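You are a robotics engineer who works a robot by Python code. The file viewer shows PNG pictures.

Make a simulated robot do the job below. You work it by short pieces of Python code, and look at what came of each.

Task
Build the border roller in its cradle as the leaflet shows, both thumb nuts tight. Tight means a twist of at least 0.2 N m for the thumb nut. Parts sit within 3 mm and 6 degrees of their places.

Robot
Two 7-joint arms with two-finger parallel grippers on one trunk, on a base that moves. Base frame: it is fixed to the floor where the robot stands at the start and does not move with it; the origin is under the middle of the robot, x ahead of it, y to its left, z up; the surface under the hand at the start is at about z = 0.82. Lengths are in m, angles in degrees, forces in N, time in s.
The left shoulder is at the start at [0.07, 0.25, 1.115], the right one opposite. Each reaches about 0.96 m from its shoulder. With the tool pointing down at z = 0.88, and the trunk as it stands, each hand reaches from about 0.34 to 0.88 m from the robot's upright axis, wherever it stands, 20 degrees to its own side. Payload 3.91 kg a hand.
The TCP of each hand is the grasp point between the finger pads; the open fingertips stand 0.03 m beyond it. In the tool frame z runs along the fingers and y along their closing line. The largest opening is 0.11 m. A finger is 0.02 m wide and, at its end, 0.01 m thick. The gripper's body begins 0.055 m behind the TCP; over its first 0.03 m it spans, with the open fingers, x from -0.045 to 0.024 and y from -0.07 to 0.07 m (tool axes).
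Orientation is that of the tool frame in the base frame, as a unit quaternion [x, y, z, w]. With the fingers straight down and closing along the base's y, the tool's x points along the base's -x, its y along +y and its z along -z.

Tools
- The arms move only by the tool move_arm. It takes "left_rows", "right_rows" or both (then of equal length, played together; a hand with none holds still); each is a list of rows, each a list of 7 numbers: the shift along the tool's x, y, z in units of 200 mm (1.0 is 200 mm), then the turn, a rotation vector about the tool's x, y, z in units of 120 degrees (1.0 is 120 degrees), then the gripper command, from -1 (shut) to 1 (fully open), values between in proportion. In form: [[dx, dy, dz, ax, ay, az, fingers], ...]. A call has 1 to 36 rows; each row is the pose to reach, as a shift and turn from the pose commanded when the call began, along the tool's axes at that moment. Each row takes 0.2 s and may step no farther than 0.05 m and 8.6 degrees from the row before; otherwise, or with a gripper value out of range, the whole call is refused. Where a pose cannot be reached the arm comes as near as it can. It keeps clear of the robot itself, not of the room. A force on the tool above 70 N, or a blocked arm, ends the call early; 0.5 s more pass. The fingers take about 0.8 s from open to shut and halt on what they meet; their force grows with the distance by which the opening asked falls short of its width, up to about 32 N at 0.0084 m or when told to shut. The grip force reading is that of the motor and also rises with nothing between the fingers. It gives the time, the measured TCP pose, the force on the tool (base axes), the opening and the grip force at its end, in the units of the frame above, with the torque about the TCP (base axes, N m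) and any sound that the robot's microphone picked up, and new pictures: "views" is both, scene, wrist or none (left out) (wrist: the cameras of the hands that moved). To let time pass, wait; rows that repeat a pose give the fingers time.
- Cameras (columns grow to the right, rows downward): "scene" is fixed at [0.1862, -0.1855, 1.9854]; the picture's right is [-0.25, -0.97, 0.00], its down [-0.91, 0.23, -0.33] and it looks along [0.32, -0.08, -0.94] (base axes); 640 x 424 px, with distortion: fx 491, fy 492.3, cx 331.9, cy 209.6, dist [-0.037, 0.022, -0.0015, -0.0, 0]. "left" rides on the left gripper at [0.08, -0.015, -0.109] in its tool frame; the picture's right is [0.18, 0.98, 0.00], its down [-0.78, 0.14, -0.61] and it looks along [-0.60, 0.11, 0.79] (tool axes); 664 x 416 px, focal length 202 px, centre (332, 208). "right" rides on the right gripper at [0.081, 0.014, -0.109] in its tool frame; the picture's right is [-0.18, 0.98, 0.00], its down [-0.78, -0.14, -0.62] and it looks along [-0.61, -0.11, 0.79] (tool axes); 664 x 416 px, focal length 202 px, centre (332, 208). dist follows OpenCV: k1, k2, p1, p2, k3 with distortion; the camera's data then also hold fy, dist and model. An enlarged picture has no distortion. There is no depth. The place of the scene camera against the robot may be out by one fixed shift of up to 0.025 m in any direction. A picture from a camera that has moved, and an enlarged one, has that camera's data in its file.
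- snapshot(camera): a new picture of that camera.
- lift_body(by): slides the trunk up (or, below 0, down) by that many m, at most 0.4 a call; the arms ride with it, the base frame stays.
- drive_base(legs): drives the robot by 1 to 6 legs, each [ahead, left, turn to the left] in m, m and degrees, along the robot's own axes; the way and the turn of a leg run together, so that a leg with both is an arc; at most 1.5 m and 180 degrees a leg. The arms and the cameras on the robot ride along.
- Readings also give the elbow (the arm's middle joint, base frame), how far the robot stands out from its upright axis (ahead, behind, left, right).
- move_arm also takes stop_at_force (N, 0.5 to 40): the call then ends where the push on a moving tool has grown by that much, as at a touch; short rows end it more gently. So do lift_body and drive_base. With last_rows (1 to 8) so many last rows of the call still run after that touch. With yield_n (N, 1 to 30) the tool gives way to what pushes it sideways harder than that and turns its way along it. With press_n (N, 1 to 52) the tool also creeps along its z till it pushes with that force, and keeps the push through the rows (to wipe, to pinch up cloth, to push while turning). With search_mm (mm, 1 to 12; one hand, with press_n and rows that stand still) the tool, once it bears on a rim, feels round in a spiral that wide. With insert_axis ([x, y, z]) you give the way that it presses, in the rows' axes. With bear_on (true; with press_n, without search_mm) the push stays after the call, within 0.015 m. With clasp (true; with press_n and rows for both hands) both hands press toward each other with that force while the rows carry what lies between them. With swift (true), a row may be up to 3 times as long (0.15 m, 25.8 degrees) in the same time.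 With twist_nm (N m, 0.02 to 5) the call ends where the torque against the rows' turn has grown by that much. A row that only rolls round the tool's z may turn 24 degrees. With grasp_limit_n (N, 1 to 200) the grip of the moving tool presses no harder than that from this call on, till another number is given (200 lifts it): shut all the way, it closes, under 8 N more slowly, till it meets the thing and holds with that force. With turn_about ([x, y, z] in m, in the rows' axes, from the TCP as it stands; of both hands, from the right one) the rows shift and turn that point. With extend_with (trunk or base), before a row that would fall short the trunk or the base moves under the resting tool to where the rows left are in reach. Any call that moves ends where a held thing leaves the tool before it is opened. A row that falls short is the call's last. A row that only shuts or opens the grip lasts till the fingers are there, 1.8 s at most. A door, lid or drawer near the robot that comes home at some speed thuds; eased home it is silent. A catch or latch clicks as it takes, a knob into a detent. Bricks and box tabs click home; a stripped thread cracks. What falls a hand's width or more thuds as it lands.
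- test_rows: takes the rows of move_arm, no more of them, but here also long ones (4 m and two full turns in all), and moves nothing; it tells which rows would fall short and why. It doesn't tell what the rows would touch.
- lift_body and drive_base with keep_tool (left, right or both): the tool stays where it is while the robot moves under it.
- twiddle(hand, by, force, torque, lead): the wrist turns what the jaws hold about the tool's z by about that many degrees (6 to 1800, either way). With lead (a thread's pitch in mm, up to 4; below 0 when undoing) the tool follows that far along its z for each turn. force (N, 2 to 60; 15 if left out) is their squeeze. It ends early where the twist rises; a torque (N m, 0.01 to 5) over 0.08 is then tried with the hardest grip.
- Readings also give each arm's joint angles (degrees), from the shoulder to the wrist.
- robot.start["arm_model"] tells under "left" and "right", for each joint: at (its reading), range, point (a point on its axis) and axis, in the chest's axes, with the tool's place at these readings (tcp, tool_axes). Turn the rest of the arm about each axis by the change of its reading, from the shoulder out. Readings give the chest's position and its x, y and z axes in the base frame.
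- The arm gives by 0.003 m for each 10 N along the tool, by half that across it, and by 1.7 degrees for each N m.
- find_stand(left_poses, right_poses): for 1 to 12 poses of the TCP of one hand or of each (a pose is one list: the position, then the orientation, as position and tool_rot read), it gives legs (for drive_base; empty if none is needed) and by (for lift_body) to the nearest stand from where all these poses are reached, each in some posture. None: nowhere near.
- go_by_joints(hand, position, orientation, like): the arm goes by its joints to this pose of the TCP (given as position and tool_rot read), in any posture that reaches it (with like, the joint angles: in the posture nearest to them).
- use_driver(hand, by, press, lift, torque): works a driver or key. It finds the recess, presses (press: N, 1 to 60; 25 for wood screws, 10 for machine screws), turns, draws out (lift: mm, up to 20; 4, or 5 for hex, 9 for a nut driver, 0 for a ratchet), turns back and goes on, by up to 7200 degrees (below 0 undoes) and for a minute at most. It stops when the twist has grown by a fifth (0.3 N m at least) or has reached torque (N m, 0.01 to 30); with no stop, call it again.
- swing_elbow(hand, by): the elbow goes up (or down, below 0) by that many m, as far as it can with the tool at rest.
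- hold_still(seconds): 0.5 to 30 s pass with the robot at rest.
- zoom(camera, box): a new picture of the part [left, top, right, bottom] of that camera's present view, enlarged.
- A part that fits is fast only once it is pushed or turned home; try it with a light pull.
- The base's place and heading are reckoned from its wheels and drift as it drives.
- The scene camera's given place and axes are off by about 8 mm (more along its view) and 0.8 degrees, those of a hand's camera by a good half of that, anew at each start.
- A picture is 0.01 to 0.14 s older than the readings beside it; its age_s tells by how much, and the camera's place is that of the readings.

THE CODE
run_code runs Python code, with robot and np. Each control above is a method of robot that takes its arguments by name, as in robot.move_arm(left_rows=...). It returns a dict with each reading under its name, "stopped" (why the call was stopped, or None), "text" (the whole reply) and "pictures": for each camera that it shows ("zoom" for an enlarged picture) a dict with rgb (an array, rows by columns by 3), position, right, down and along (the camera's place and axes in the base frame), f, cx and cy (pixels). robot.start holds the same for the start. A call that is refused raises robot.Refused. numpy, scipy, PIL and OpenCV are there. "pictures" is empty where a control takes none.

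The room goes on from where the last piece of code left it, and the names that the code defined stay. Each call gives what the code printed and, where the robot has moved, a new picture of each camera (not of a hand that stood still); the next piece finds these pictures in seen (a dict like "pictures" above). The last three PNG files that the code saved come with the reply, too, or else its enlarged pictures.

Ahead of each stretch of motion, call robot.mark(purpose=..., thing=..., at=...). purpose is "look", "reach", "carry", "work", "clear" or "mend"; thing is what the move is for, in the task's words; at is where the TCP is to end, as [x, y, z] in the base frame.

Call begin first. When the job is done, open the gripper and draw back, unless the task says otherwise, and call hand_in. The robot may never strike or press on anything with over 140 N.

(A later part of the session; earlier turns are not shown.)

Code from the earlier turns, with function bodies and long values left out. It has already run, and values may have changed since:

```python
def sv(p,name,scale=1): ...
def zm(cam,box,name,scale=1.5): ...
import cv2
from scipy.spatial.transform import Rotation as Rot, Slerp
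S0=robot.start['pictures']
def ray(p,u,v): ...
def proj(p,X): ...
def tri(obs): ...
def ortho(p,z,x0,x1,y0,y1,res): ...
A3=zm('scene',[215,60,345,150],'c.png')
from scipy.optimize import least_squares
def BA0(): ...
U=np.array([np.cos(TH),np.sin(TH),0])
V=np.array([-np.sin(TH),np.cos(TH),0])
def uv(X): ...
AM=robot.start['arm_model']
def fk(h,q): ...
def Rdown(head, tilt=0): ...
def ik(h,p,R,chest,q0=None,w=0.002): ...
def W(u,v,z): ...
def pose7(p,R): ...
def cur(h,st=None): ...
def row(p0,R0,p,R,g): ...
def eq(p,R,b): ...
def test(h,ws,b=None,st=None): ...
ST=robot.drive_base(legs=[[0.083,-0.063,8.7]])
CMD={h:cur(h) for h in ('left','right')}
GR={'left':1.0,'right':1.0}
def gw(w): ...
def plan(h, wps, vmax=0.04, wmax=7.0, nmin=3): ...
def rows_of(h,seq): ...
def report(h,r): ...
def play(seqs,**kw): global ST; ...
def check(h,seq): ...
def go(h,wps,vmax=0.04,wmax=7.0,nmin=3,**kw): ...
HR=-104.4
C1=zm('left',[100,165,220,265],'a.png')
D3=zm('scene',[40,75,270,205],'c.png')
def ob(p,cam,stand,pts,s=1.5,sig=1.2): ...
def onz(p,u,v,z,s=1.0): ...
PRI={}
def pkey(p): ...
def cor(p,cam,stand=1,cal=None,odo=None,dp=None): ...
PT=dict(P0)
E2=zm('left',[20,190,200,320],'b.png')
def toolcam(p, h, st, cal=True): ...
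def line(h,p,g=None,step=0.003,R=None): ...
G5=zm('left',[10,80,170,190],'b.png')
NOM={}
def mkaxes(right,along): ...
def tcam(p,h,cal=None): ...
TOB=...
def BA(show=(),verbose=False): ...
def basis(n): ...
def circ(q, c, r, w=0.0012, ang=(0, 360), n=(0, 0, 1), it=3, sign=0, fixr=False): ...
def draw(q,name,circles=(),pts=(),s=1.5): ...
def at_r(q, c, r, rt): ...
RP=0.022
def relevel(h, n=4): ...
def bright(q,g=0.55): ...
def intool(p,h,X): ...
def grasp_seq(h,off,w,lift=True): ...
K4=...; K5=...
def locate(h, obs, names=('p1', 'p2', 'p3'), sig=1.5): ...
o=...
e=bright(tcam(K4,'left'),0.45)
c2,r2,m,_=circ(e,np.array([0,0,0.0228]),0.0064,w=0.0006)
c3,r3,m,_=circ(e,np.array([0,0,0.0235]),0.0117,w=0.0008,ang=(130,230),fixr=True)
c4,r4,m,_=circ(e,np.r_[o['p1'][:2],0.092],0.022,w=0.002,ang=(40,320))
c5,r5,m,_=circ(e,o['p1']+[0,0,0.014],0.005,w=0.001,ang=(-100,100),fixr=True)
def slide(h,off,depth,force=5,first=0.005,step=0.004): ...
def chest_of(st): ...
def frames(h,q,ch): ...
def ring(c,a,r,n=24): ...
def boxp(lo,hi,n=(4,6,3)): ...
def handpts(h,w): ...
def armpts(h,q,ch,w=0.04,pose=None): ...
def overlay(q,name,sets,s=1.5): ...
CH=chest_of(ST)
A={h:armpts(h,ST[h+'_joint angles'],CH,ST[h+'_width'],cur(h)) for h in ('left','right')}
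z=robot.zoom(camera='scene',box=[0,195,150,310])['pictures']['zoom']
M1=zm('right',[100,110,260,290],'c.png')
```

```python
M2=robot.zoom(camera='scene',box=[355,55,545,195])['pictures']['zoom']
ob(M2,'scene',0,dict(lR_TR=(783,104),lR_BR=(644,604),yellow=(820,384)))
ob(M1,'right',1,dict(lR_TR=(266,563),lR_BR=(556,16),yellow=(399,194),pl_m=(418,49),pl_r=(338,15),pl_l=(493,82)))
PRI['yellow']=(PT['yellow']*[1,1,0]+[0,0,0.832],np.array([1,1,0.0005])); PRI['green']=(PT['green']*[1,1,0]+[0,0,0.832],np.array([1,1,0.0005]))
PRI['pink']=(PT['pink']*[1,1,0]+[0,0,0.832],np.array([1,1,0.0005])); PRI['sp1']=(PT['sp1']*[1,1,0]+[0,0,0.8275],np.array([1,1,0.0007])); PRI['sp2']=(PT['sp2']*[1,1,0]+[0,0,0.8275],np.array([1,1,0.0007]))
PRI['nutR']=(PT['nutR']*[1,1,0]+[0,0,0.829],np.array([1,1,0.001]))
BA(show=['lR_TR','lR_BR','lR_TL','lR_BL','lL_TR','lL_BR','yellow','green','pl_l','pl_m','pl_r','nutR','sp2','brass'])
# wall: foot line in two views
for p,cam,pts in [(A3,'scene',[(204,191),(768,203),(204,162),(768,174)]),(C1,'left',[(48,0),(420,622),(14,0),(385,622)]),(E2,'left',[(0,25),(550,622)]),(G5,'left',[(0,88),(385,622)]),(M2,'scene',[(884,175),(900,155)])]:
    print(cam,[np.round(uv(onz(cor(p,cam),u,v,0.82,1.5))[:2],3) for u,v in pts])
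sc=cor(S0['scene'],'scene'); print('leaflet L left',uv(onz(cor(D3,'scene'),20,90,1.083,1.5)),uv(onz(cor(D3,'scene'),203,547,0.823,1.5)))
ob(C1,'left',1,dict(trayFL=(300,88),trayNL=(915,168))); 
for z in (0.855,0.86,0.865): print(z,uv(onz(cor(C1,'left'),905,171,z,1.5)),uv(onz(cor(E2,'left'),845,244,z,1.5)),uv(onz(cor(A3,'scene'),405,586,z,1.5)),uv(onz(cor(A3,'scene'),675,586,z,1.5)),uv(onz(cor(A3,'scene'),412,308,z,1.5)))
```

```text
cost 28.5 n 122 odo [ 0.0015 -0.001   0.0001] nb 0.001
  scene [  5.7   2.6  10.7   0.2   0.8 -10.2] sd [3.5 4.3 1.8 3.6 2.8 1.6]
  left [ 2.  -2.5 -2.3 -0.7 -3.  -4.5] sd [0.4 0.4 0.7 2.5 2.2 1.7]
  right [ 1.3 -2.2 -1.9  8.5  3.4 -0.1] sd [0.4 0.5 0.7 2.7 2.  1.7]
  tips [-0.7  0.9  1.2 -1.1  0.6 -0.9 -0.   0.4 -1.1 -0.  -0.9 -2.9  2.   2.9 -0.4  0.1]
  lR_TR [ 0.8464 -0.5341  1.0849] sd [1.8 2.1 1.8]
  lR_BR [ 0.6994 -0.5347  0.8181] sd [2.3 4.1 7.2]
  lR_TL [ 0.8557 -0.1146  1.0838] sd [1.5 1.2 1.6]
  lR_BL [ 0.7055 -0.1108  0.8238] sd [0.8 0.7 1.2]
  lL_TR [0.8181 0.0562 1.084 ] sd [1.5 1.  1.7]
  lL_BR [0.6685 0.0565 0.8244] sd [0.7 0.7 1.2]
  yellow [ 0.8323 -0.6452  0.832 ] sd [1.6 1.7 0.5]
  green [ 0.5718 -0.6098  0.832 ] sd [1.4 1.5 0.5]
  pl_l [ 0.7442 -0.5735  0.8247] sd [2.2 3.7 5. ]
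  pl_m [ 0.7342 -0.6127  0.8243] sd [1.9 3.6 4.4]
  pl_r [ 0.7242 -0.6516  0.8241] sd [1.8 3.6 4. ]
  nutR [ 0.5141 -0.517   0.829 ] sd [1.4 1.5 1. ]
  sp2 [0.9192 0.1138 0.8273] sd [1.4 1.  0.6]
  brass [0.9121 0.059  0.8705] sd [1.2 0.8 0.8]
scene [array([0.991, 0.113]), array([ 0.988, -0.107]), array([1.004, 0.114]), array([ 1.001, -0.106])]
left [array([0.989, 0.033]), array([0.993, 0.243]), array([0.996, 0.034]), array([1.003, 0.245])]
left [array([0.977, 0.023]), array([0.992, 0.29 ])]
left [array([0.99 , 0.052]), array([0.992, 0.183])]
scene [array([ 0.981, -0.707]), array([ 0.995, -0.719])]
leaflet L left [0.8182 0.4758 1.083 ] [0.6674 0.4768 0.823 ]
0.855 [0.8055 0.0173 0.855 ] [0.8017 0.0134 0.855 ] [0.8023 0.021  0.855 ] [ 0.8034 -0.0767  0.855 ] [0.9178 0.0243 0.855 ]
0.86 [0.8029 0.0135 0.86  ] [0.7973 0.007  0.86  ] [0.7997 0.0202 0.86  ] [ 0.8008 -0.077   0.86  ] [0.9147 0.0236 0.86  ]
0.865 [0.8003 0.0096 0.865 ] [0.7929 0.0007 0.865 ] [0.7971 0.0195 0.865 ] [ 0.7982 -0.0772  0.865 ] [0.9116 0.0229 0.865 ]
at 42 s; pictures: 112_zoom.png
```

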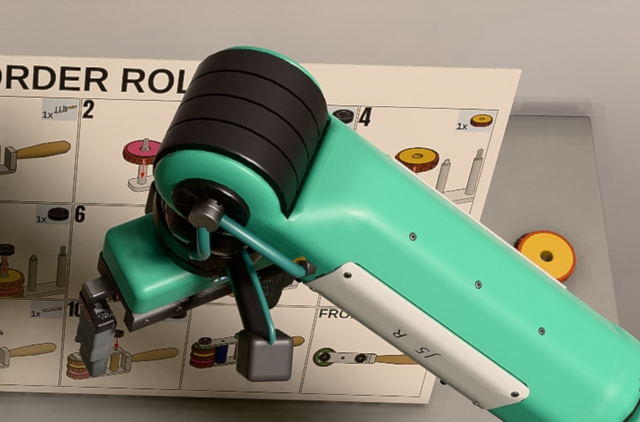

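```python
def handpts(h,w):
    cy=NOM[h]['position'][1]; by=max(0.058,w/2+0.022)
    return {'body':np.vstack([boxp(np.array([-0.045,-by,-0.085]),np.array([0.024,by,-0.055]),(6,11,3)),boxp(np.array([-0.045,-0.06,-0.12]),np.array([0.024,0.06,-0.085]),(5,9,3))]),'cam':boxp(np.array([0.066,cy-0.016,-0.135]),np.array([0.102,cy+0.016,-0.098]),(3,3,3)),
       'fing':np.vstack([boxp(np.array([-0.01,w/2,0.0]),np.array([0.01,w/2+0.01,0.03]),(3,2,4)),boxp(np.array([-0.01,-w/2-0.01,0.0]),np.array([0.01,-w/2,0.03]),(3,2,4)),boxp(np.array([-0.011,w/2,-0.055]),np.array([0.011,w/2+0.018,0.0]),(3,2,7)),boxp(np.array([-0.011,-w/2-0.018,-0.055]),np.array([0.011,-w/2,0.0]),(3,2,7))])}
def armpts(h,q,ch,w=0.04,pose=None):
    p,R,J,A=frames(h,q,ch)
    if pose is not None: d=pose[0]-p; p,R=pose; J=J+d
    out={k:v@R.T+p for k,v in handpts(h,w).items()}
    out['j7']=np.vstack([ring(p+R[:,2]*z,R[:,2],0.042) for z in (-0.125,-0.14,-0.16)])
    out['drum']=np.vstack([ring(J[5]+A[5]*s,A[5],0.042) for s in (-0.043,-0.02,0,0.02,0.043)]+[ring(J[5]+A[5]*s,A[5],0.015,8) for s in (-0.066,0.066)])
    d=J[5]-J[3]; out['fore']=np.vstack([ring(J[3]+d*s,d,0.046) for s in np.linspace(0.05,0.95,30)])
    out['elbow']=np.vstack([ring(J[3]+A[3]*s,A[3],0.058) for s in (-0.06,0,0.06)])
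    d=J[3]-J[1]; out['upper']=np.vstack([ring(J[1]+d*s,d,0.058) for s in np.linspace(0.1,0.95,10)])
    return out
UVM=np.stack([U,V,[0,0,1]],1)
def obox(c,ax,hs): return (np.array(c),np.array(ax),np.array(hs))
def leaf(BL,TL,BR):  # uvz corners
    BL,TL,BR=map(np.array,(BL,TL,BR)); a=BR-BL; b=TL-BL; n=np.cross(a,b); n/=np.linalg.norm(n); n*=np.sign(n[0])
    return obox(BL+a/2+b/2+n*0.002,[a/np.linalg.norm(a),b/np.linalg.norm(b),n],[np.linalg.norm(a)/2,np.linalg.norm(b)/2,0.003])
def abox(lo,hi): lo,hi=np.array(lo),np.array(hi); return obox((lo+hi)/2,np.eye(3),(hi-lo)/2)
OB={'leafL':leaf((0.6685,0.056,0.823),(0.818,0.056,1.084),(0.6675,0.477,0.823)),'leafR':leaf((0.7055,-0.111,0.823),(0.8555,-0.114,1.084),(0.698,-0.533,0.823)),
 'baseL':abox((0.668,0.056,0.8),(0.86,0.477,0.824)),'baseR':abox((0.70,-0.535,0.8),(0.897,-0.111,0.824)),'wall':abox((0.99,-2,0),(1.5,2,3)),'tray':abox((0.80,-0.08,0.8),(0.922,0.025,0.857)),
 'brass':abox((0.904,0.051,0.8),(0.920,0.067,0.871)),'roll':abox((0.416,-0.003,0.8),(0.445,0.026,0.872)),'handle':abox((0.472,0.165,0.8),(0.502,0.29,0.882)),'rail':abox((0.58,-0.39,0.8),(0.62,-0.15,0.86)),'ink':abox((0.40,-0.31,0.8),(0.55,-0.1,0.85))}
def sdf(X,o):
    c,ax,hs=o; d=np.abs((X-c)@ax.T)-hs; return np.linalg.norm(np.maximum(d,0),axis=1)+np.minimum(d.max(1),0)
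def clear(S,skip=()):
    out={}
    for k,X in S.items():
        X=X@UVM
        for n,o in OB.items():
            if n not in skip: out[(k,n)]=sdf(X,o).min()
    return out
def sweep(h,seq,q0=None,skip=(),top=4,other=None):
    q=np.array(ST[h+'_joint angles'] if q0 is None else q0,float); best={}; ch=chest_of(ST); worst=0
    for i,(p,R,g) in enumerate(seq):
        q,e,a,_=ik(h,p,R,ch,q,w=0.01); worst=max(worst,e)
        for k,d in clear(armpts(h,q,ch,(g+1)*0.055,(p,R)),skip).items():
            if k not in best or d<best[k][0]: best[k]=(d,i)
    print(h,len(seq),'rows; ik err',round(worst,4),'end q',np.round(q),[(k,round(d*1000),i) for k,(d,i) in sorted(best.items(),key=lambda t:t[1][0])[:top]]); return q
HY=-165
sR=plan('right',[(W(0.62,-0.33,1.07),Rdown(-25),1.0),(W(0.66,-0.54,1.0),Rdown(-100),0.7),(W(0.79,-0.65,0.93),Rdown(-160),gw(0.075)),(W(0.8323,-0.6452,0.88),Rdown(HY),gw(0.072)),(W(0.8323,-0.6452,0.864),Rdown(HY),gw(0.072))],vmax=0.035)
sweep('right',sR); print(check('right',sR))
p0,R=CMD['left']; GR['left']=gw(0.04)
sL=plan('left',[(p0+[0,0,0.06],R,gw(0.04)),(W(0.48,0.50,0.98),R,gw(0.04)),(W(0.46,0.70,0.99),R,gw(0.045))],vmax=0.035)
qL=sweep('left',sL); print(check('left',sL))
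qR,_,_,_=ik('right',W(0.4875,0.386,0.94),Rdown(HR),CH,[98,-14,-95,65,-80,87,12]); print(qR)
from scipy.spatial import cKDTree
print(cKDTree(np.vstack(list(armpts('left',qL,CH).values()))).query(np.vstack(list(armpts('right',qR,CH).values())))[0].min())
```

```text
right 28 rows; ik err 0.0006 end q [ 103.   83. -118.   53.  -79.   79.  -38.] [(('cam', 'leafR'), 30, 21), (('drum', 'leafR'), 42, 27), (('body', 'leafR'), 47, 25), (('fing', 'leafR'), 51, 16)]
every row is in reach
left 13 rows; ik err 0.0 end q [ 98.  64. -92.  79. -88.  96. -99.] [(('fing', 'handle'), 87, 0), (('body', 'handle'), 97, 0), (('cam', 'handle'), 105, 0), (('j7', 'handle'), 144, 0)]
every row is in reach
[ 96.4832 -14.5838 -96.2591  67.8976 -81.1442  85.048   14.9197]
0.11086390390554565
at 42 s; pictures: scene
```

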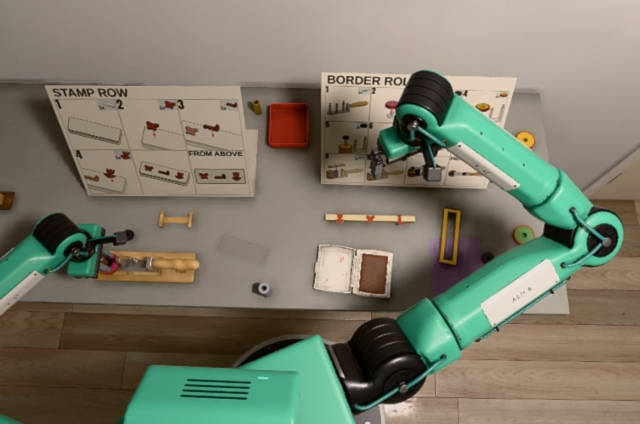

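```python
robot.mark(purpose='clear',thing='spacer',at=list(sL[-1][0]))
play({'left':[(p0,R,gw(0.04))]*2+sL})
robot.mark(purpose='reach',thing='yellow wheel',at=list(W(0.8323,-0.6452,0.851)))
play({'right':sR})
N1=zm('right',[277,145,387,215],'a.png')
zm('scene',[88,232,195,303],'b.png');
```

```text
left t 45.8 stop None | uvz [0.4614 0.6994 0.9899] res mm [ 1.4 -0.6 -0.1] deg [-0.09 -0.07 -0.14] F uvz [-0.3  0.5  0.1] M [0.06, -0.02, 0.03] w 0.0447 gf 0.1 q [96.3, 64.8, -89.8, 79.1, -88.4, 96.1, -98.8]
    ["left joints allow a turn about the tool's z of: [70.0, -270.0]"]
right t 52.8 stop None | uvz [ 0.8309 -0.6421  0.8654] res mm [-1.4  3.1  1.4] deg [ 0.13 -0.1   0.06] F uvz [-0.8  0.1 -0.9] M [0.02, -0.01, 0.0] w 0.0722 gf 0.2 q [85.0, 85.1, -95.3, 55.2, -84.3, 81.1, -36.5]
    ["right joints allow a turn about the tool's z of: [200.0, -130.0]"]
at 53 s; pictures: scene, right, left, a.png, b.png
```

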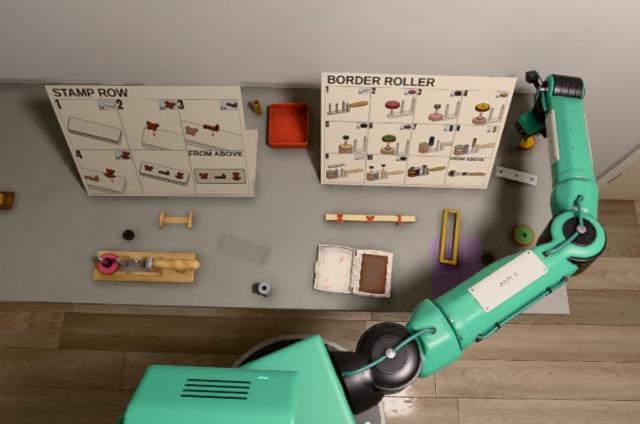

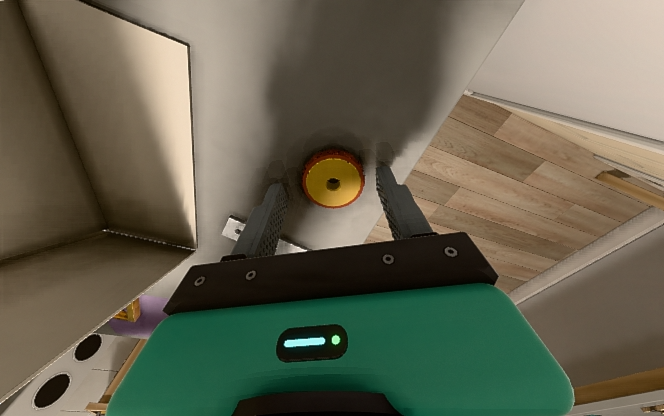

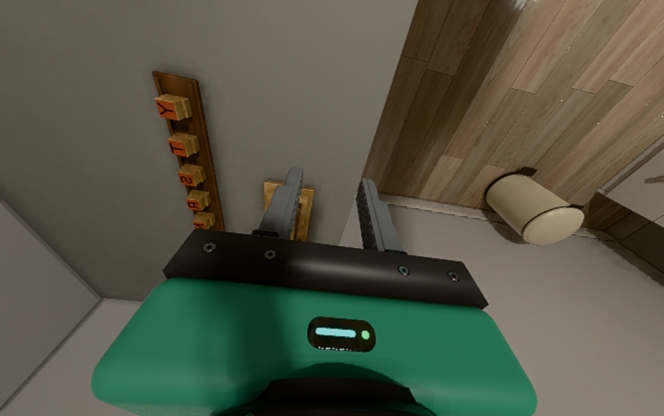

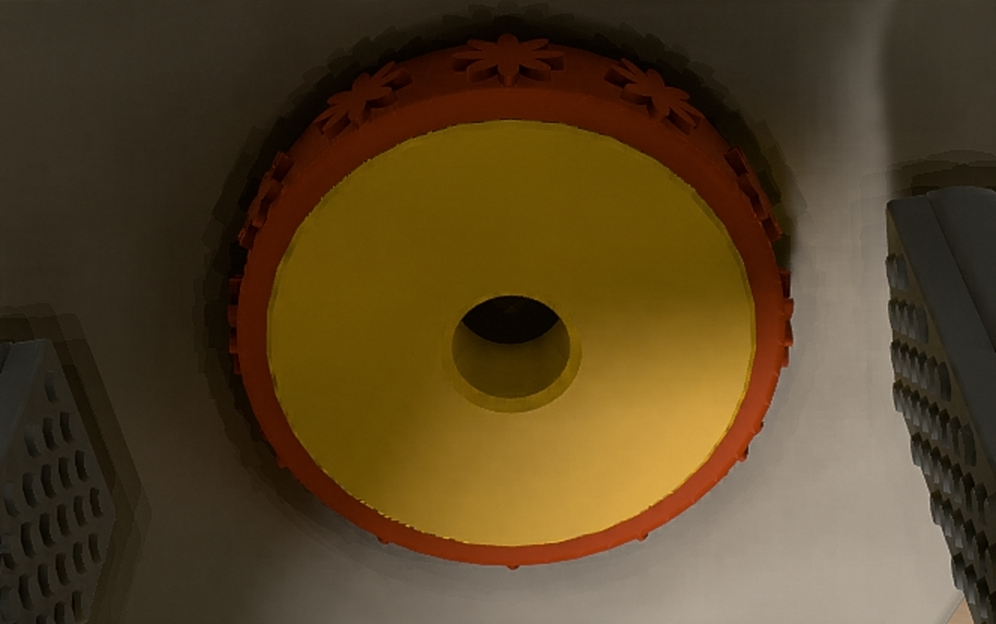

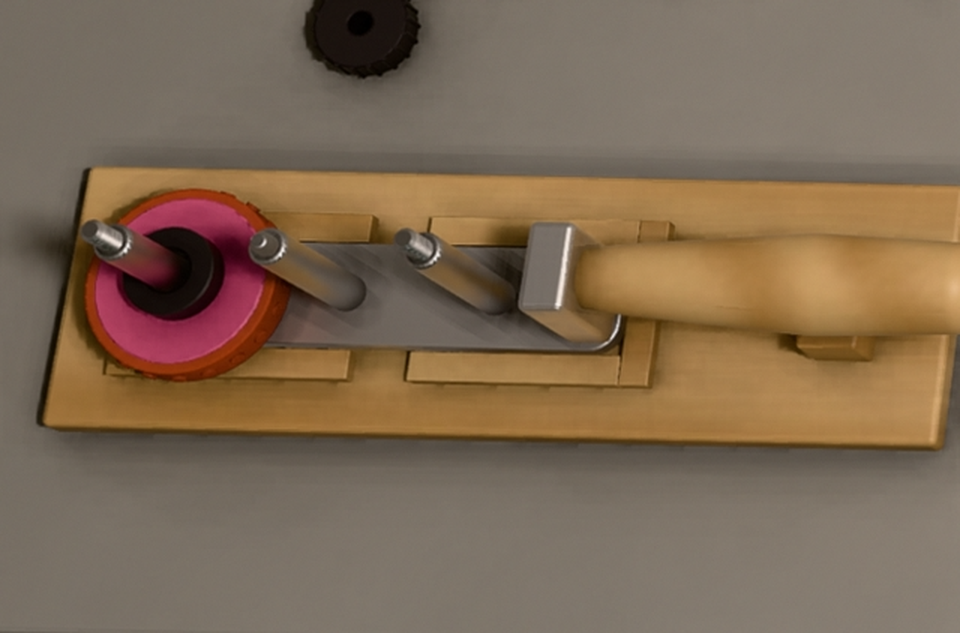

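```python
e=bright(tcam(N1,'right')); c,r,m,_=circ(e,onz(e,511,350,0.033,1.5),0.022,w=0.0015); print(c,r,m,at_r(e,c,r,RP))
u,v=proj(e,c)[0]*1.5; ob(N1,'right',1,dict(yellow=(u,v)))
TOB+=[(N1,'right',48,340,(0.01,-1,0.0722)),(N1,'right',888,202,(0.01,1,0.0722)),(N1,'right',113,516,(-0.01,-1,0.0722))]
BA(show=['yellow'])
e=bright(tcam(N1,'right')); c,r,m,_=circ(e,onz(e,511,350,0.033,1.5),0.022,w=0.0015); print(c,r,m,at_r(e,c,r,RP), intool(N1,'right',PT['yellow']))
draw(e,'a.png',[(c,r)],pts=[np.array([a*0.01,b*(0.0361+0.001),0.03]) for a in (-1,1) for b in (-1,1)])
```

```text
[-0.0005  0.003   0.033 ] 0.022335605350264857 2.3153561370102896e-05 [0.0008 0.0031 0.0309]
cost 30.1 n 123 odo [ 0.0016 -0.0011  0.0003] nb 0.001
  scene [  6.8   2.7  11.5   0.5  -0.4 -10.9] sd [3.3 4.3 1.4 3.5 2.6 1.2]
  left [ 1.9 -2.5 -2.2 -0.9 -2.5 -5. ] sd [0.4 0.4 0.7 2.5 2.2 1.6]
  right [ 1.2 -2.4 -1.7  7.6  4.4 -0.4] sd [0.3 0.4 0.6 2.4 1.8 1.5]
  tips [-0.7  0.7  1.3 -1.1  0.6 -0.8 -0.   0.2 -1.1  0.1 -1.6 -2.7  1.4  3.2 -0.   0.6 -0.5 -1.6 -0.5 -0.   1.7  0.4]
  yellow [ 0.8329 -0.6441  0.8319] sd [1.  0.9 0.5]
[-0.0004  0.003   0.033 ] 0.0223151343404727 2.5637619927344063e-05 [0.0008 0.0032 0.031 ] [-0.0009  0.0029  0.0337]
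at 53 s; pictures: a.png
```

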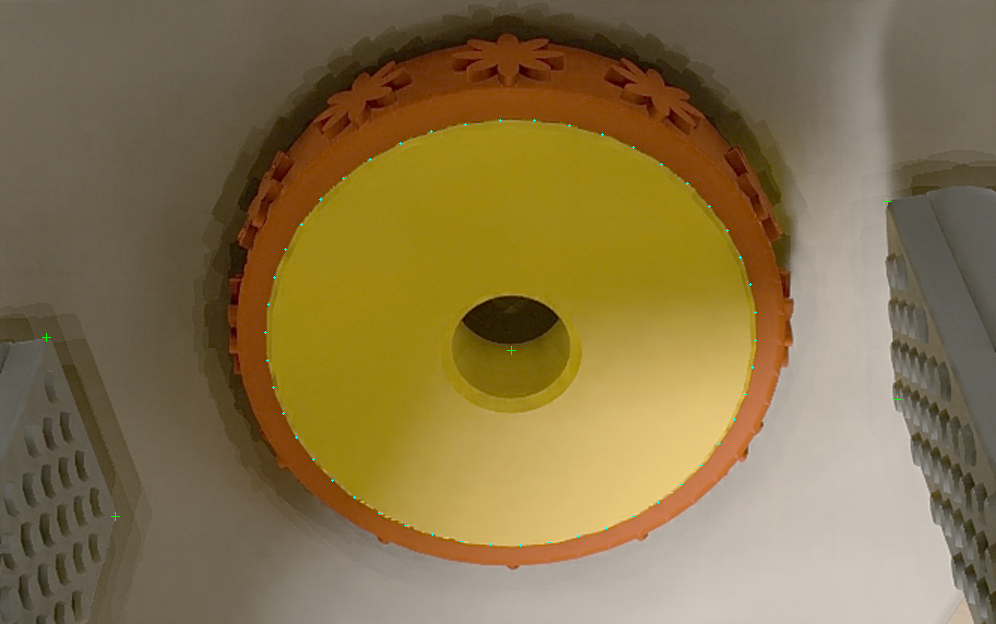

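```python
def touch_grasp(h,off,w,extra=0.003):
    p0,R=CMD[h]; off=np.array(off); pxy=p0+R@(off*[1,1,0]); zt=R[:,2]; g=min(GR[h],gw(w+0.010))
    ds=np.r_[off[2]*0.4,off[2]-0.003,np.arange(off[2]-0.0015,off[2]+extra+1e-6,0.0015)]
    seq=[(pxy+zt*d,R,g) for d in ds]; pe=seq[-1][0]-zt*0.0006
    seq+=[(pe,R,gw(w+0.002)),(pe,R,gw(w-0.005)),(pe,R,-1),(pe,R,-1),(pe,R,-1)]
    r=play({h:seq},stop_at_force=3,last_rows=5)
    if r['stopped']:
        z=CMD[h][0][2]; CMD[h]=(pxy+zt*(z-pxy[2])/zt[2],R)
    return r
r=touch_grasp('right',[0.0002,0.0031,0.0135],0.052)
N2=zm('right',[277,145,387,215],'a.png')
e=bright(tcam(N2,'right')); c,r_,m,_=circ(e,np.array([0,0,0.0186]),0.022,w=0.002); print(c,r_,m,at_r(e,c,r_,RP)); draw(e,'a.png',[(c,r_)])
```

```text
right t 56.2 stop None | uvz [ 0.8333 -0.6472  0.8505] res mm [-0.7  0.6  2.4] deg [ 0.14 -0.21  0.06] F uvz [-0.1 -0.   1.7] M [0.02, 0.03, 0.02] w 0.0498 gf 31.4 q [83.0, 84.1, -95.8, 53.2, -82.6, 79.0, -37.7]
    ["right joints allow a turn about the tool's z of: [210.0, -130.0]", 'a touch in row 6; it went on from row 7']
[-0.0011  0.0002  0.0186] 0.022373099090588617 5.1172642919703956e-05 [0.0003 0.0004 0.0165]
at 56 s; pictures: scene, right, a.png
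```

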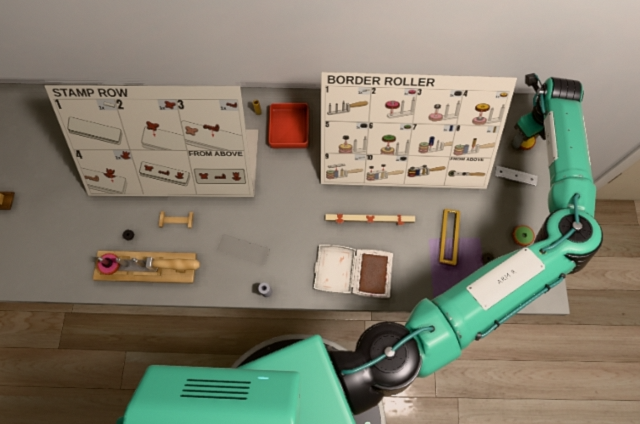

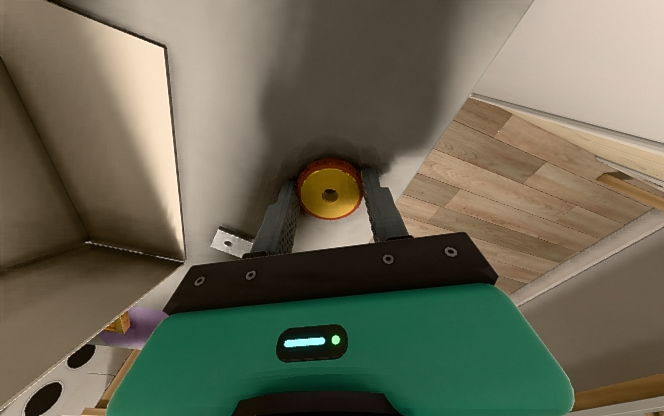

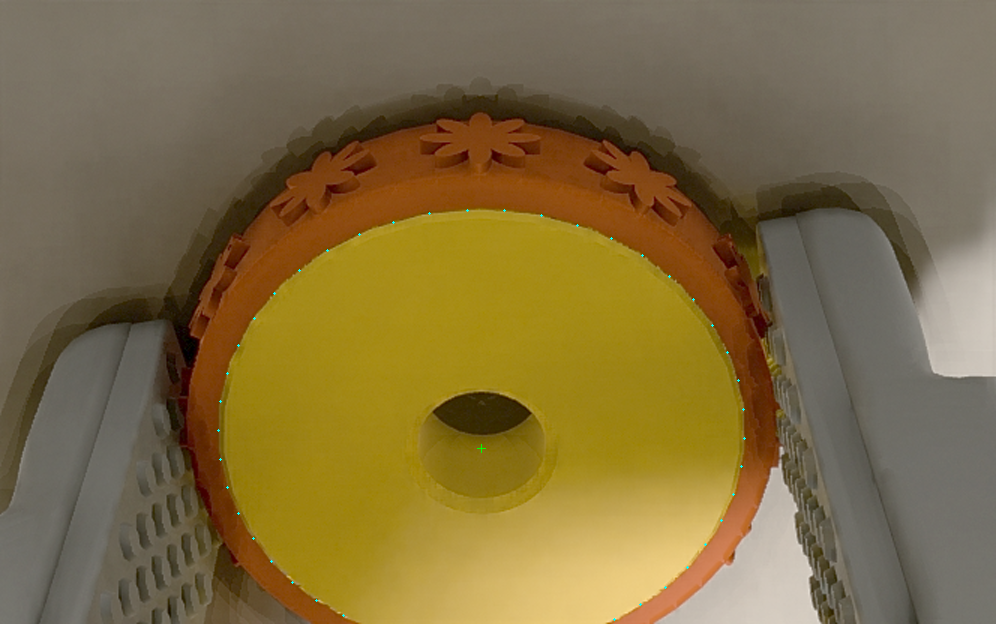

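```python
p0,R=CMD['right']; CMD['right']=(np.r_[p0[:2],0.8503],R); p0=CMD['right'][0]
lift=[(p0+[0,0,dz],R,-1) for dz in (0.002,0.007)]
save=CMD['right']; CMD['right']=(lift[-1][0],R)
tgt=W(0.4875,0.386,0.944)
s=lift+plan('right',[(W(0.815,-0.652,0.91),Rdown(-165),-1),(W(0.63,-0.54,0.965),Rdown(-150),-1),(W(0.52,-0.15,0.975),Rdown(-125),-1),(W(0.4875,0.30,0.965),Rdown(HR),-1),(tgt,Rdown(HR),-1)],vmax=0.04)
CMD['right']=save
sweep('right',[(p,R_,gw(0.05)) for p,R_,g in s]); t=check('right',s); print(t)
if 'every row' in t:
    robot.mark(purpose='carry',thing='yellow wheel',at=list(W(0.4875,0.386,0.886)))
    r=play({'right':s})
    N3=zm('right',[257,110,407,230],'a.png'); N4=zm('right',[200,20,460,260],'b.png')
```

```text
right 36 rows; ik err 0.01 end q [ 92. -14. -89.  68. -89.  91.  16.] [(('cam', 'leafR'), 32, 6), (('drum', 'leafR'), 45, 0), (('body', 'leafR'), 51, 3), (('cam', 'wall'), 52, 0)]
every row is in reach
right t 64.4 stop None | uvz [0.4891 0.385  0.9435] res mm [ 1.6 -1.  -0.5] deg [-0.16  0.02  0.02] F uvz [-0.6  0.   0.2] M [0.02, 0.02, 0.01] w 0.0498 gf 31.8 q [91.7, -13.8, -89.4, 69.0, -88.7, 90.9, 16.1]
    ["right joints allow a turn about the tool's z of: [160.0, -180.0]"]
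at 64 s; pictures: scene, right, a.png, b.png
```

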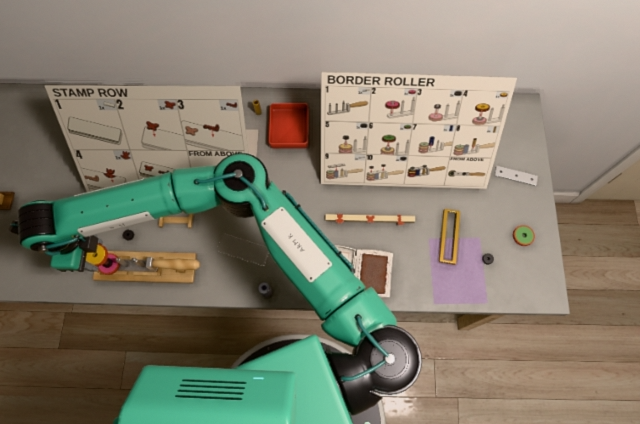

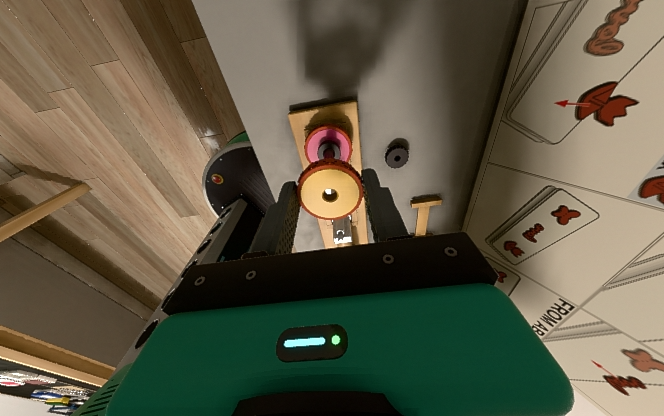

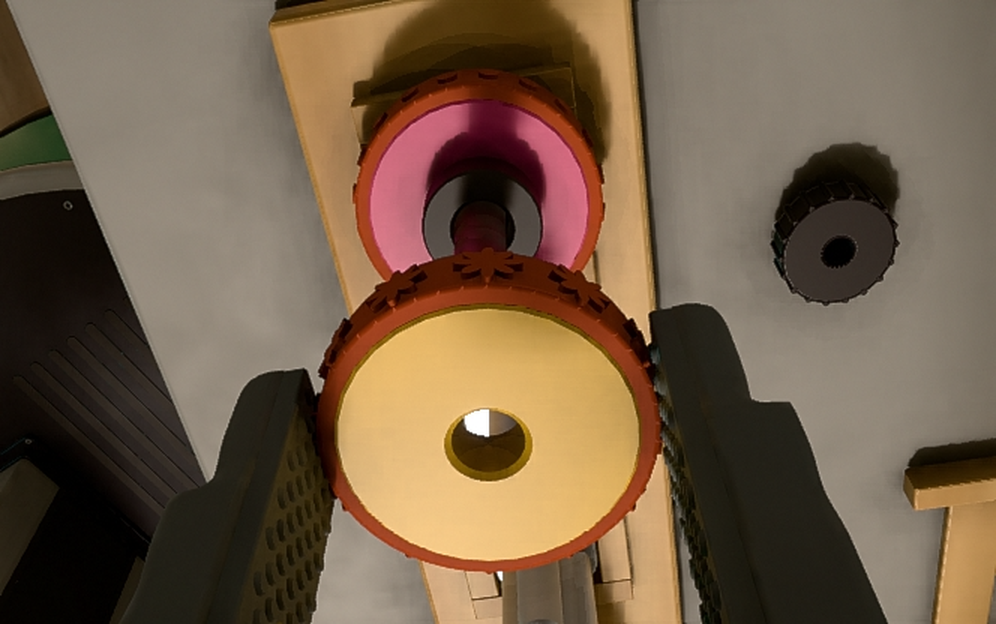

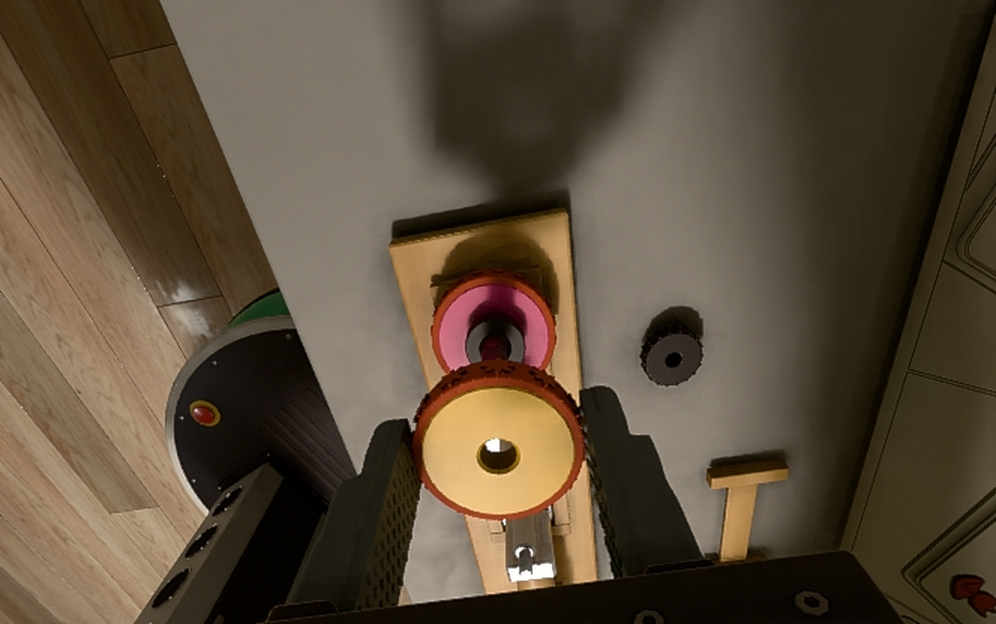

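```python
N5=zm('right',[287,200,397,270],'b.png')
e=tcam(N3,'right'); cy,ry,m,_=circ(e,np.array([0,0,0.018]),0.022,w=0.002,sign=0); print('yellow',cy,ry,m)
cp,rp,m,_=circ(e,onz(e,481,205,0.0955,1.5),0.022,w=0.0015,ang=(-105,105)); print('pink',cp,rp,m)
draw(e,'a.png',[(cy,ry),(cp,rp)],pts=[intool(N3,'right',PT[n]) for n in ('fF','fN','nutL','p1','p2')])
print({n:intool(N3,'right',PT[n]) for n in ('p1','p2','p3')}); print(ST['chest position'])
```

```text
yellow [-0.001   0.0002  0.018 ] 0.02192614403599993 4.2539836538436904e-05
pink [ 0.0033 -0.0011  0.0955] 0.02191854619561363 4.455601344271164e-05
{'p1': array([-0.0024, -0.0016,  0.042 ]), 'p2': array([-0.0421, -0.0021,  0.0499]), 'p3': array([-0.082 , -0.0025,  0.0428])}
[0.091, -0.0528, 1.12]
at 64 s; pictures: b.png, a.png
```

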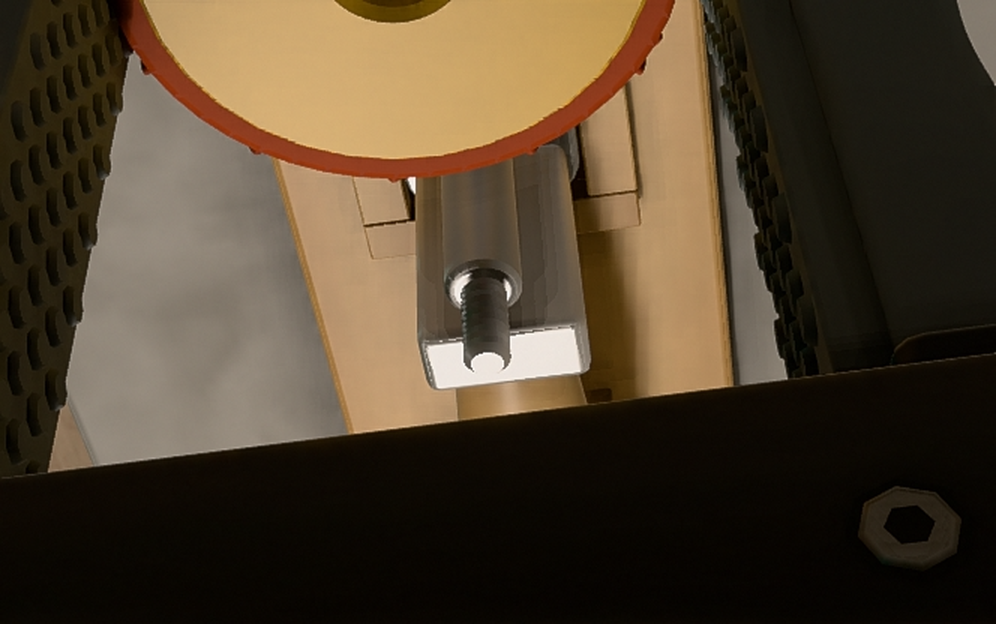

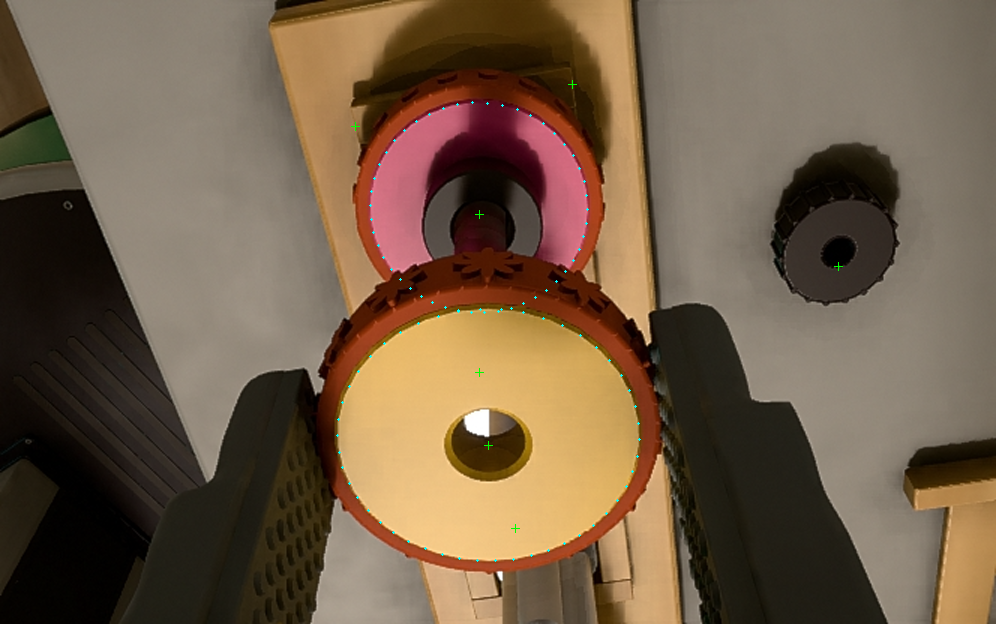

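```python
def locate(h,obs,names=('p1','p2','p3'),sig=1.5,sp=0.004,sz=0.0015):
    P,R=cur(h)
    T=[(tcam(p,h),np.array([PT[n] for n in d]),np.array(list(d.values()))/1.5) for p,d in obs]
    def tf(x,X): return (X-(P+x[:3]))@(Rot.from_rotvec(x[3:]).as_matrix()@R)
    s=least_squares(lambda x:np.concatenate([((proj(t,tf(x,X))-px)/sig).ravel() for t,X,px in T]+[x[:3]/[sp,sp,sz],x[3:]/0.005]),np.zeros(6),x_scale=0.001)
    print('pose fix mm',np.round(uv(s.x[:3])*1000,1),'deg',np.round(np.degrees(s.x[3:]),2),'res',np.round(s.fun[:-6]*sig,1))
    out={n:tf(s.x,PT[n]) for n in names}; print(out); return out,(P+s.x[:3],Rot.from_rotvec(s.x[3:]).as_matrix()@R)
for n in ('p1','p2','p3'): PT[n+'s']=PT[n]+0.0004*V   # the frame has slid to the end of its seat
PT['pinkOn']=np.r_[PT['p1s'][:2],0.8478]
o,_=locate('right',[(N3,dict(fF=(571,66),fN=(352,105),nutL=(838,251),pinkOn=tuple(proj(e,cp)[0]*1.5))),(N5,dict(p3s=(487,363)))],names=('p1s','p3s','pinkOn'))
print(ST['text'])
```

```text
pose fix mm [-0.1 -0.8  0.9] deg [ 0.03 -0.06  0.11] res [ 0.1 -1.7 -0.1  0.5  0.5 -0.6  0.3  2.1 -0.4 -0.1]
{'p1s': array([ 0.0021, -0.0012,  0.0423]), 'p3s': array([-0.0775, -0.0023,  0.043 ]), 'pinkOn': array([ 0.0022, -0.0013,  0.0966])}
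time_s: 64.4
left_position: [0.6218, 0.5636, 0.9892]
left_tool_rot: [-0.612, 0.791, -0.001, 0.0]
left_contact_force: [0.1, 0.7, 0.2]
left_moment: [-0.02, 0.0, 0.0]
left_width: 0.0447
left_grip_force: 0.0
left_joint angles: [96.5, 64.9, -89.7, 79.5, -88.5, 96.3, -98.5]
left_elbow: [0.2499, 0.5801, 1.1399]
right_position: [0.5695, 0.2513, 0.9435]
right_tool_rot: [0.79, 0.613, -0.001, 0.001]
right_contact_force: [-0.6, 0.2, 0.2]
right_moment: [0.02, 0.02, 0.01]
right_width: 0.0498
right_grip_force: 31.8
right_joint angles: [91.7, -13.8, -89.4, 69.0, -88.7, 90.9, 16.1]
right_elbow: [0.554, -0.1192, 1.1312]
right joints allow a turn about the tool's z of: [160.0, -180.0]
trunk travel left (down, up): [-0.553, 0.387]
robot x, y, heading: [0.0882, -0.0563, 8.9]
stands out: [0.683, 0.29, 0.673, 0.319]
chest position: [0.091, -0.0528, 1.12]
chest axes: [[0.9883, 0.1524, -0.0041], [-0.1524, 0.9883, -0.0026], [0.0037, 0.0032, 1.0]]
at 64 s; pictures: none, as the robot has not moved
```

```python
r=slide('right',(0.0032,-0.0014),0.063,force=4,first=0.006)
N6=zm('right',[250,130,430,250],'a.png')
```

```text
right t 68.3 stop stopped in row 17 (right hand): the force on the tool changed by as much as was asked; the commanded pose now lies on the row's line, as far along as the tool got | uvz [0.487  0.3895 0.8861] res mm [0. 0. 0.] deg [-0.23  0.11  0.02] F uvz [ 0.1 -0.6  0.3] M [-0.02, 0.02, -0.04] w 0.0498 gf 31.7 q [87.4, -14.7, -93.2, 67.7, -91.5, 86.8, 15.8]
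    ["right joints allow a turn about the tool's z of: [160.0, -180.0]", "stopped in row 17 (right hand): the force on the tool changed by as much as was asked; the commanded pose now lies on the row's line, as far along as the tool got"]
at 68 s; pictures: scene, right, a.png
```

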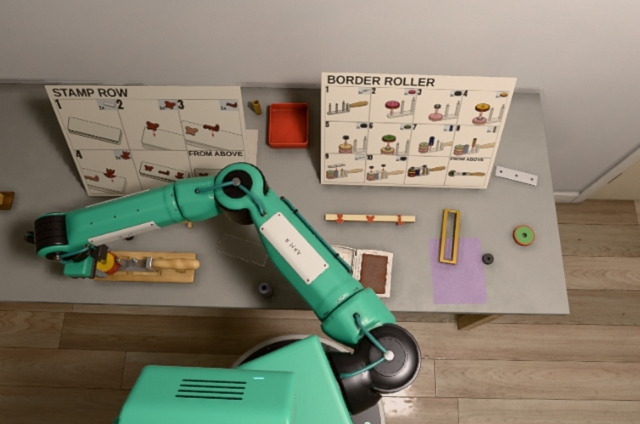

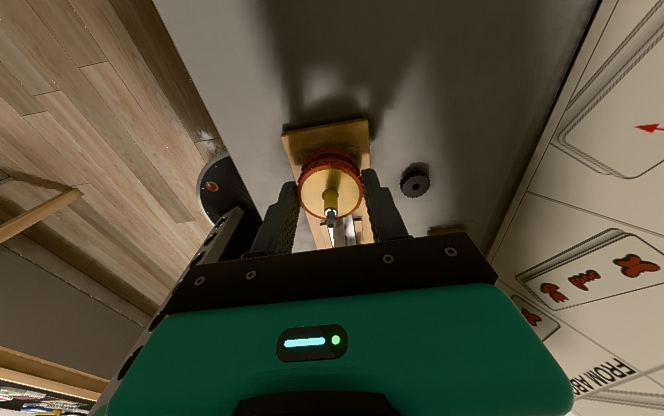

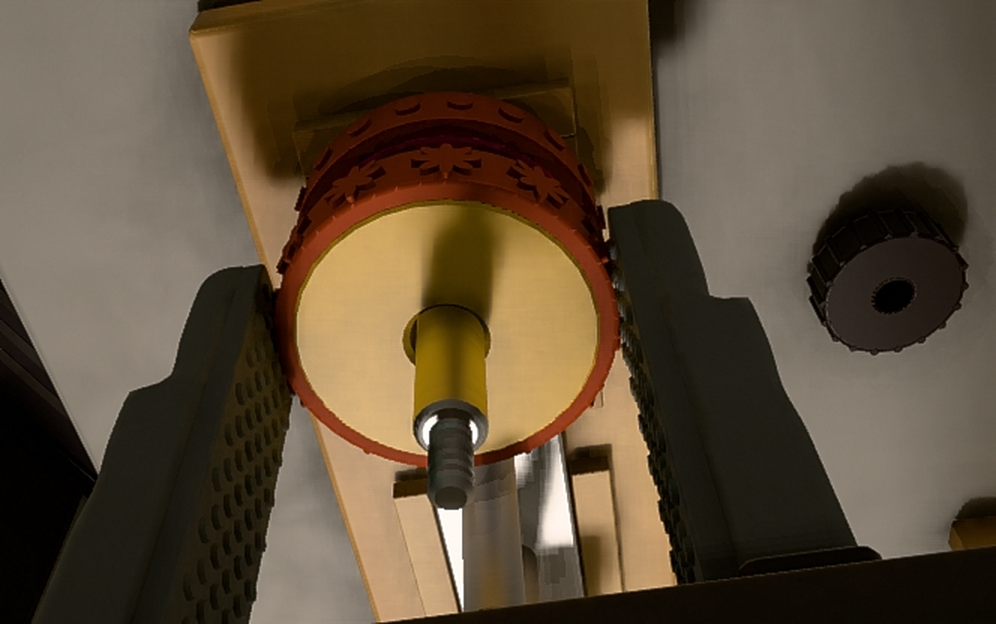

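```python
OB['strutL']=abox((0.70,0.20,0.8),(0.86,0.33,0.95))
SP2=PT['sp2'].copy(); SP2[2]=0.82
def tilted_pose(X,head,tilt,delta=None,gap=0.0005):
    # TCP so that the pad's low corner is gap above the table and the ring's axis lies delta inside it
    R=Rdown(head,tilt); t=np.radians(abs(tilt)); 
    if delta is None: delta=max(0.003,0.01-0.007*abs(tilt)/25)
    sx=1 if tilt>=0 else -1
    hd=np.array([np.cos(np.radians(head)),np.sin(np.radians(head)),0])*sx
    corner=X+[0,0,gap]-hd*delta
    return corner-R@np.array([0.01*sx,0,0.03]),R
def geo(h,p,R,S,psi,w):
    Wr=p-R[:,2]*0.19; a,b=0.4006,0.3707; d=np.linalg.norm(Wr-S)
    if d>a+b-0.012: return None
    n=(Wr-S)/d; x=(a*a-b*b+d*d)/(2*d); rr=np.sqrt(a*a-x*x); up=np.array([0,0,1.])-n*n[2]; up/=np.linalg.norm(up); side=np.cross(n,up)*(1 if h=='right' else -1)
    E=S+n*x+rr*(np.cos(np.radians(psi))*side+np.sin(np.radians(psi))*up); f=Wr-E; A=np.cross(f,R[:,2]); A/=np.linalg.norm(A)
    out={k:v@R.T+p for k,v in handpts(h,w).items()}
    out['j7']=np.vstack([ring(p+R[:,2]*z,R[:,2],0.042) for z in (-0.125,-0.14,-0.16)])
    out['drum']=np.vstack([ring(Wr+A*s,A,0.042) for s in (-0.043,0,0.043)]+[ring(Wr+A*s,A,0.015,8) for s in (-0.066,0.066)])
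    out['fore']=np.vstack([ring(E+f*s,f,0.046) for s in np.linspace(0.3,0.95,22)])
    return out,E,np.degrees(np.arccos(f@R[:,2]/b))
CH=chest_of(ST); SH={h:frames(h,ST[h+'_joint angles'],CH)[2][1] for h in ('left','right')}; print({h:uv(s) for h,s in SH.items()})
import itertools,time
def search(h,X,tilts,fw=0.0,w=0.036,skip=(),heads=range(-180,180,10),posef=tilted_pose,show=2):
    for tilt in tilts:
        res=[]
        for head in heads:
            p,R=posef(X,head,tilt)
            hp={k:v@R.T+p for k,v in handpts(h,w).items()}
            if min(clear(hp,skip).values())<0.008: continue
            for dz,psi in itertools.product((-0.1,0,0.1,0.2,0.3),(0,30,60,90,120)):
                g=geo(h,p,R,SH[h]+[0,0,dz]+fw*U,psi,w)
                if g is None: continue
                c=clear(g[0],skip); k=min(c,key=c.get); res.append((round(c[k]*1000),head,dz,psi,k,round(g[2])))
        res.sort(key=lambda t:-t[0]); print(h,'fw',fw,'tilt',tilt,res[:show],'| dz0:',[r for r in res if r[2]==0][:1])
t0=time.time()
search('right',SP2,(0,15,-15,25,-25,35,-35))
print(time.time()-t0)
```

```text
{'left': array([0.0631, 0.2289, 1.1192]), 'right': array([ 0.2598, -0.2307,  1.1212])}
right fw 0.0 tilt 0 [(-2, -110, -0.1, 0, ('fore', 'leafL'), 91), (-2, -110, -0.1, 30, ('fore', 'leafL'), 84)] | dz0: [(-2, -110, 0, 0, ('fore', 'leafL'), 84)]
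right fw 0.0 tilt 15 [(9, 40, -0.1, 0, ('body', 'wall'), 76), (9, 40, 0, 0, ('body', 'wall'), 69)] | dz0: [(9, 40, 0, 0, ('body', 'wall'), 69)]
right fw 0.0 tilt -15 [(14, -130, 0, 0, ('cam', 'wall'), 69), (14, -120, -0.1, 30, ('body', 'wall'), 66)] | dz0: [(14, -130, 0, 0, ('cam', 'wall'), 69)]
right fw 0.0 tilt 25 [(14, 50, -0.1, 30, ('body', 'wall'), 52), (14, 50, -0.1, 60, ('body', 'wall'), 43)] | dz0: [(14, 50, 0, 30, ('body', 'wall'), 45)]
right fw 0.0 tilt -25 [(14, -130, -0.1, 30, ('body', 'brass'), 52), (14, -130, -0.1, 60, ('body', 'brass'), 43)] | dz0: [(14, -130, 0, 30, ('body', 'brass'), 45)]
right fw 0.0 tilt 35 [(10, 70, -0.1, 90, ('fing', 'brass'), 52), (10, 70, -0.1, 120, ('fing', 'brass'), 64)] | dz0: [(10, 70, 0, 90, ('fing', 'brass'), 47)]
right fw 0.0 tilt -35 [(10, -110, -0.1, 90, ('fing', 'brass'), 52), (10, -110, -0.1, 120, ('fing', 'brass'), 64)] | dz0: [(10, -110, 0, 90, ('fing', 'brass'), 47)]
5.210737705230713
at 68 s; pictures: none, as the robot has not moved
```

```python
for tilt in (-14,-17,-20,-23):
    for head in (-110,-115,-120,-125,-130,-135):
        p,R=tilted_pose(SP2,head,tilt); o=[]
        for psi in (-10,5,20):
            c=clear(geo('right',p,R,SH['right'],psi,0.036)[0]); ks=sorted(c,key=c.get)[:2]; o.append([(k[0]+'-'+k[1],round(c[k]*1000)) for k in ks])
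        print(tilt,head,o)
```

```text
-14 -110 [[('body-wall', 11), ('drum-wall', 16)], [('body-wall', 11), ('drum-wall', 16)], [('body-wall', 11), ('drum-wall', 16)]]
-14 -115 [[('body-wall', 12), ('fore-leafR', 17)], [('body-wall', 12), ('drum-wall', 20)], [('body-wall', 12), ('fore-leafL', 17)]]
-14 -120 [[('body-wall', 13), ('fore-leafR', 17)], [('body-wall', 13), ('fore-leafL', 19)], [('body-wall', 13), ('fore-leafL', 15)]]
-14 -125 [[('body-wall', 14), ('cam-wall', 17)], [('body-wall', 14), ('fore-leafL', 16)], [('fore-leafL', 12), ('body-wall', 14)]]
-14 -130 [[('cam-wall', 13), ('fore-leafL', 15)], [('cam-wall', 13), ('fore-leafL', 13)], [('fore-leafL', 10), ('cam-wall', 13)]]
-14 -135 [[('cam-wall', 8), ('fore-leafL', 12)], [('cam-wall', 8), ('fore-leafL', 10)], [('fore-leafL', 7), ('cam-wall', 8)]]
-17 -110 [[('fore-leafR', 9), ('body-wall', 12)], [('body-wall', 12), ('fore-leafR', 14)], [('body-wall', 12), ('drum-wall', 17)]]
-17 -115 [[('fore-leafR', 9), ('body-wall', 13)], [('body-wall', 13), ('fore-leafR', 14)], [('body-wall', 13), ('body-brass', 21)]]
-17 -120 [[('fore-leafR', 10), ('body-wall', 14)], [('body-wall', 14), ('fore-leafR', 16)], [('body-wall', 14), ('body-brass', 21)]]
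-17 -125 [[('fore-leafR', 11), ('body-wall', 16)], [('body-wall', 16), ('fore-leafR', 17)], [('body-wall', 16), ('fore-leafL', 18)]]
-17 -130 [[('fore-leafR', 13), ('cam-wall', 16)], [('cam-wall', 16), ('body-wall', 17)], [('fore-leafL', 15), ('cam-wall', 16)]]
-17 -135 [[('cam-wall', 12), ('fore-leafR', 15)], [('cam-wall', 12), ('fore-leafL', 14)], [('fore-leafL', 12), ('cam-wall', 12)]]
-20 -110 [[('fore-leafR', 1), ('body-wall', 12)], [('fore-leafR', 7), ('body-wall', 12)], [('body-wall', 12), ('fore-leafR', 15)]]
-20 -115 [[('fore-leafR', 2), ('body-wall', 14)], [('fore-leafR', 7), ('body-wall', 14)], [('body-wall', 14), ('fore-leafR', 16)]]
-20 -120 [[('fore-leafR', 4), ('body-wall', 15)], [('fore-leafR', 8), ('body-wall', 15)], [('body-wall', 15), ('body-brass', 18)]]
-20 -125 [[('fore-leafR', 5), ('body-wall', 17)], [('fore-leafR', 10), ('body-wall', 17)], [('body-wall', 17), ('body-brass', 18)]]
-20 -130 [[('fore-leafR', 7), ('body-brass', 18)], [('fore-leafR', 13), ('body-brass', 18)], [('body-brass', 18), ('fing-brass', 18)]]
-20 -135 [[('fore-leafR', 10), ('cam-wall', 16)], [('fore-leafR', 15), ('cam-wall', 16)], [('fore-leafL', 15), ('cam-wall', 16)]]
-23 -110 [[('fore-leafR', -1), ('body-wall', 13)], [('fore-leafR', 0), ('body-wall', 13)], [('fore-leafR', 7), ('body-wall', 13)]]
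-23 -115 [[('fore-leafR', -3), ('body-brass', 15)], [('fore-leafR', 3), ('body-brass', 15)], [('fore-leafR', 9), ('body-brass', 15)]]
-23 -120 [[('fore-leafR', -3), ('body-brass', 15)], [('fore-leafR', 3), ('body-brass', 15)], [('fore-leafR', 11), ('body-brass', 15)]]
-23 -125 [[('fore-leafR', 0), ('body-brass', 15)], [('fore-leafR', 4), ('body-brass', 15)], [('fore-leafR', 14), ('body-brass', 15)]]
-23 -130 [[('fore-leafR', 2), ('body-brass', 15)], [('fore-leafR', 7), ('body-brass', 15)], [('body-brass', 15), ('fing-brass', 16)]]
-23 -135 [[('fore-leafR', 4), ('fing-brass', 15)], [('fore-leafR', 10), ('fing-brass', 15)], [('fing-brass', 15), ('body-brass', 16)]]
at 68 s; pictures: none, as the robot has not moved
```

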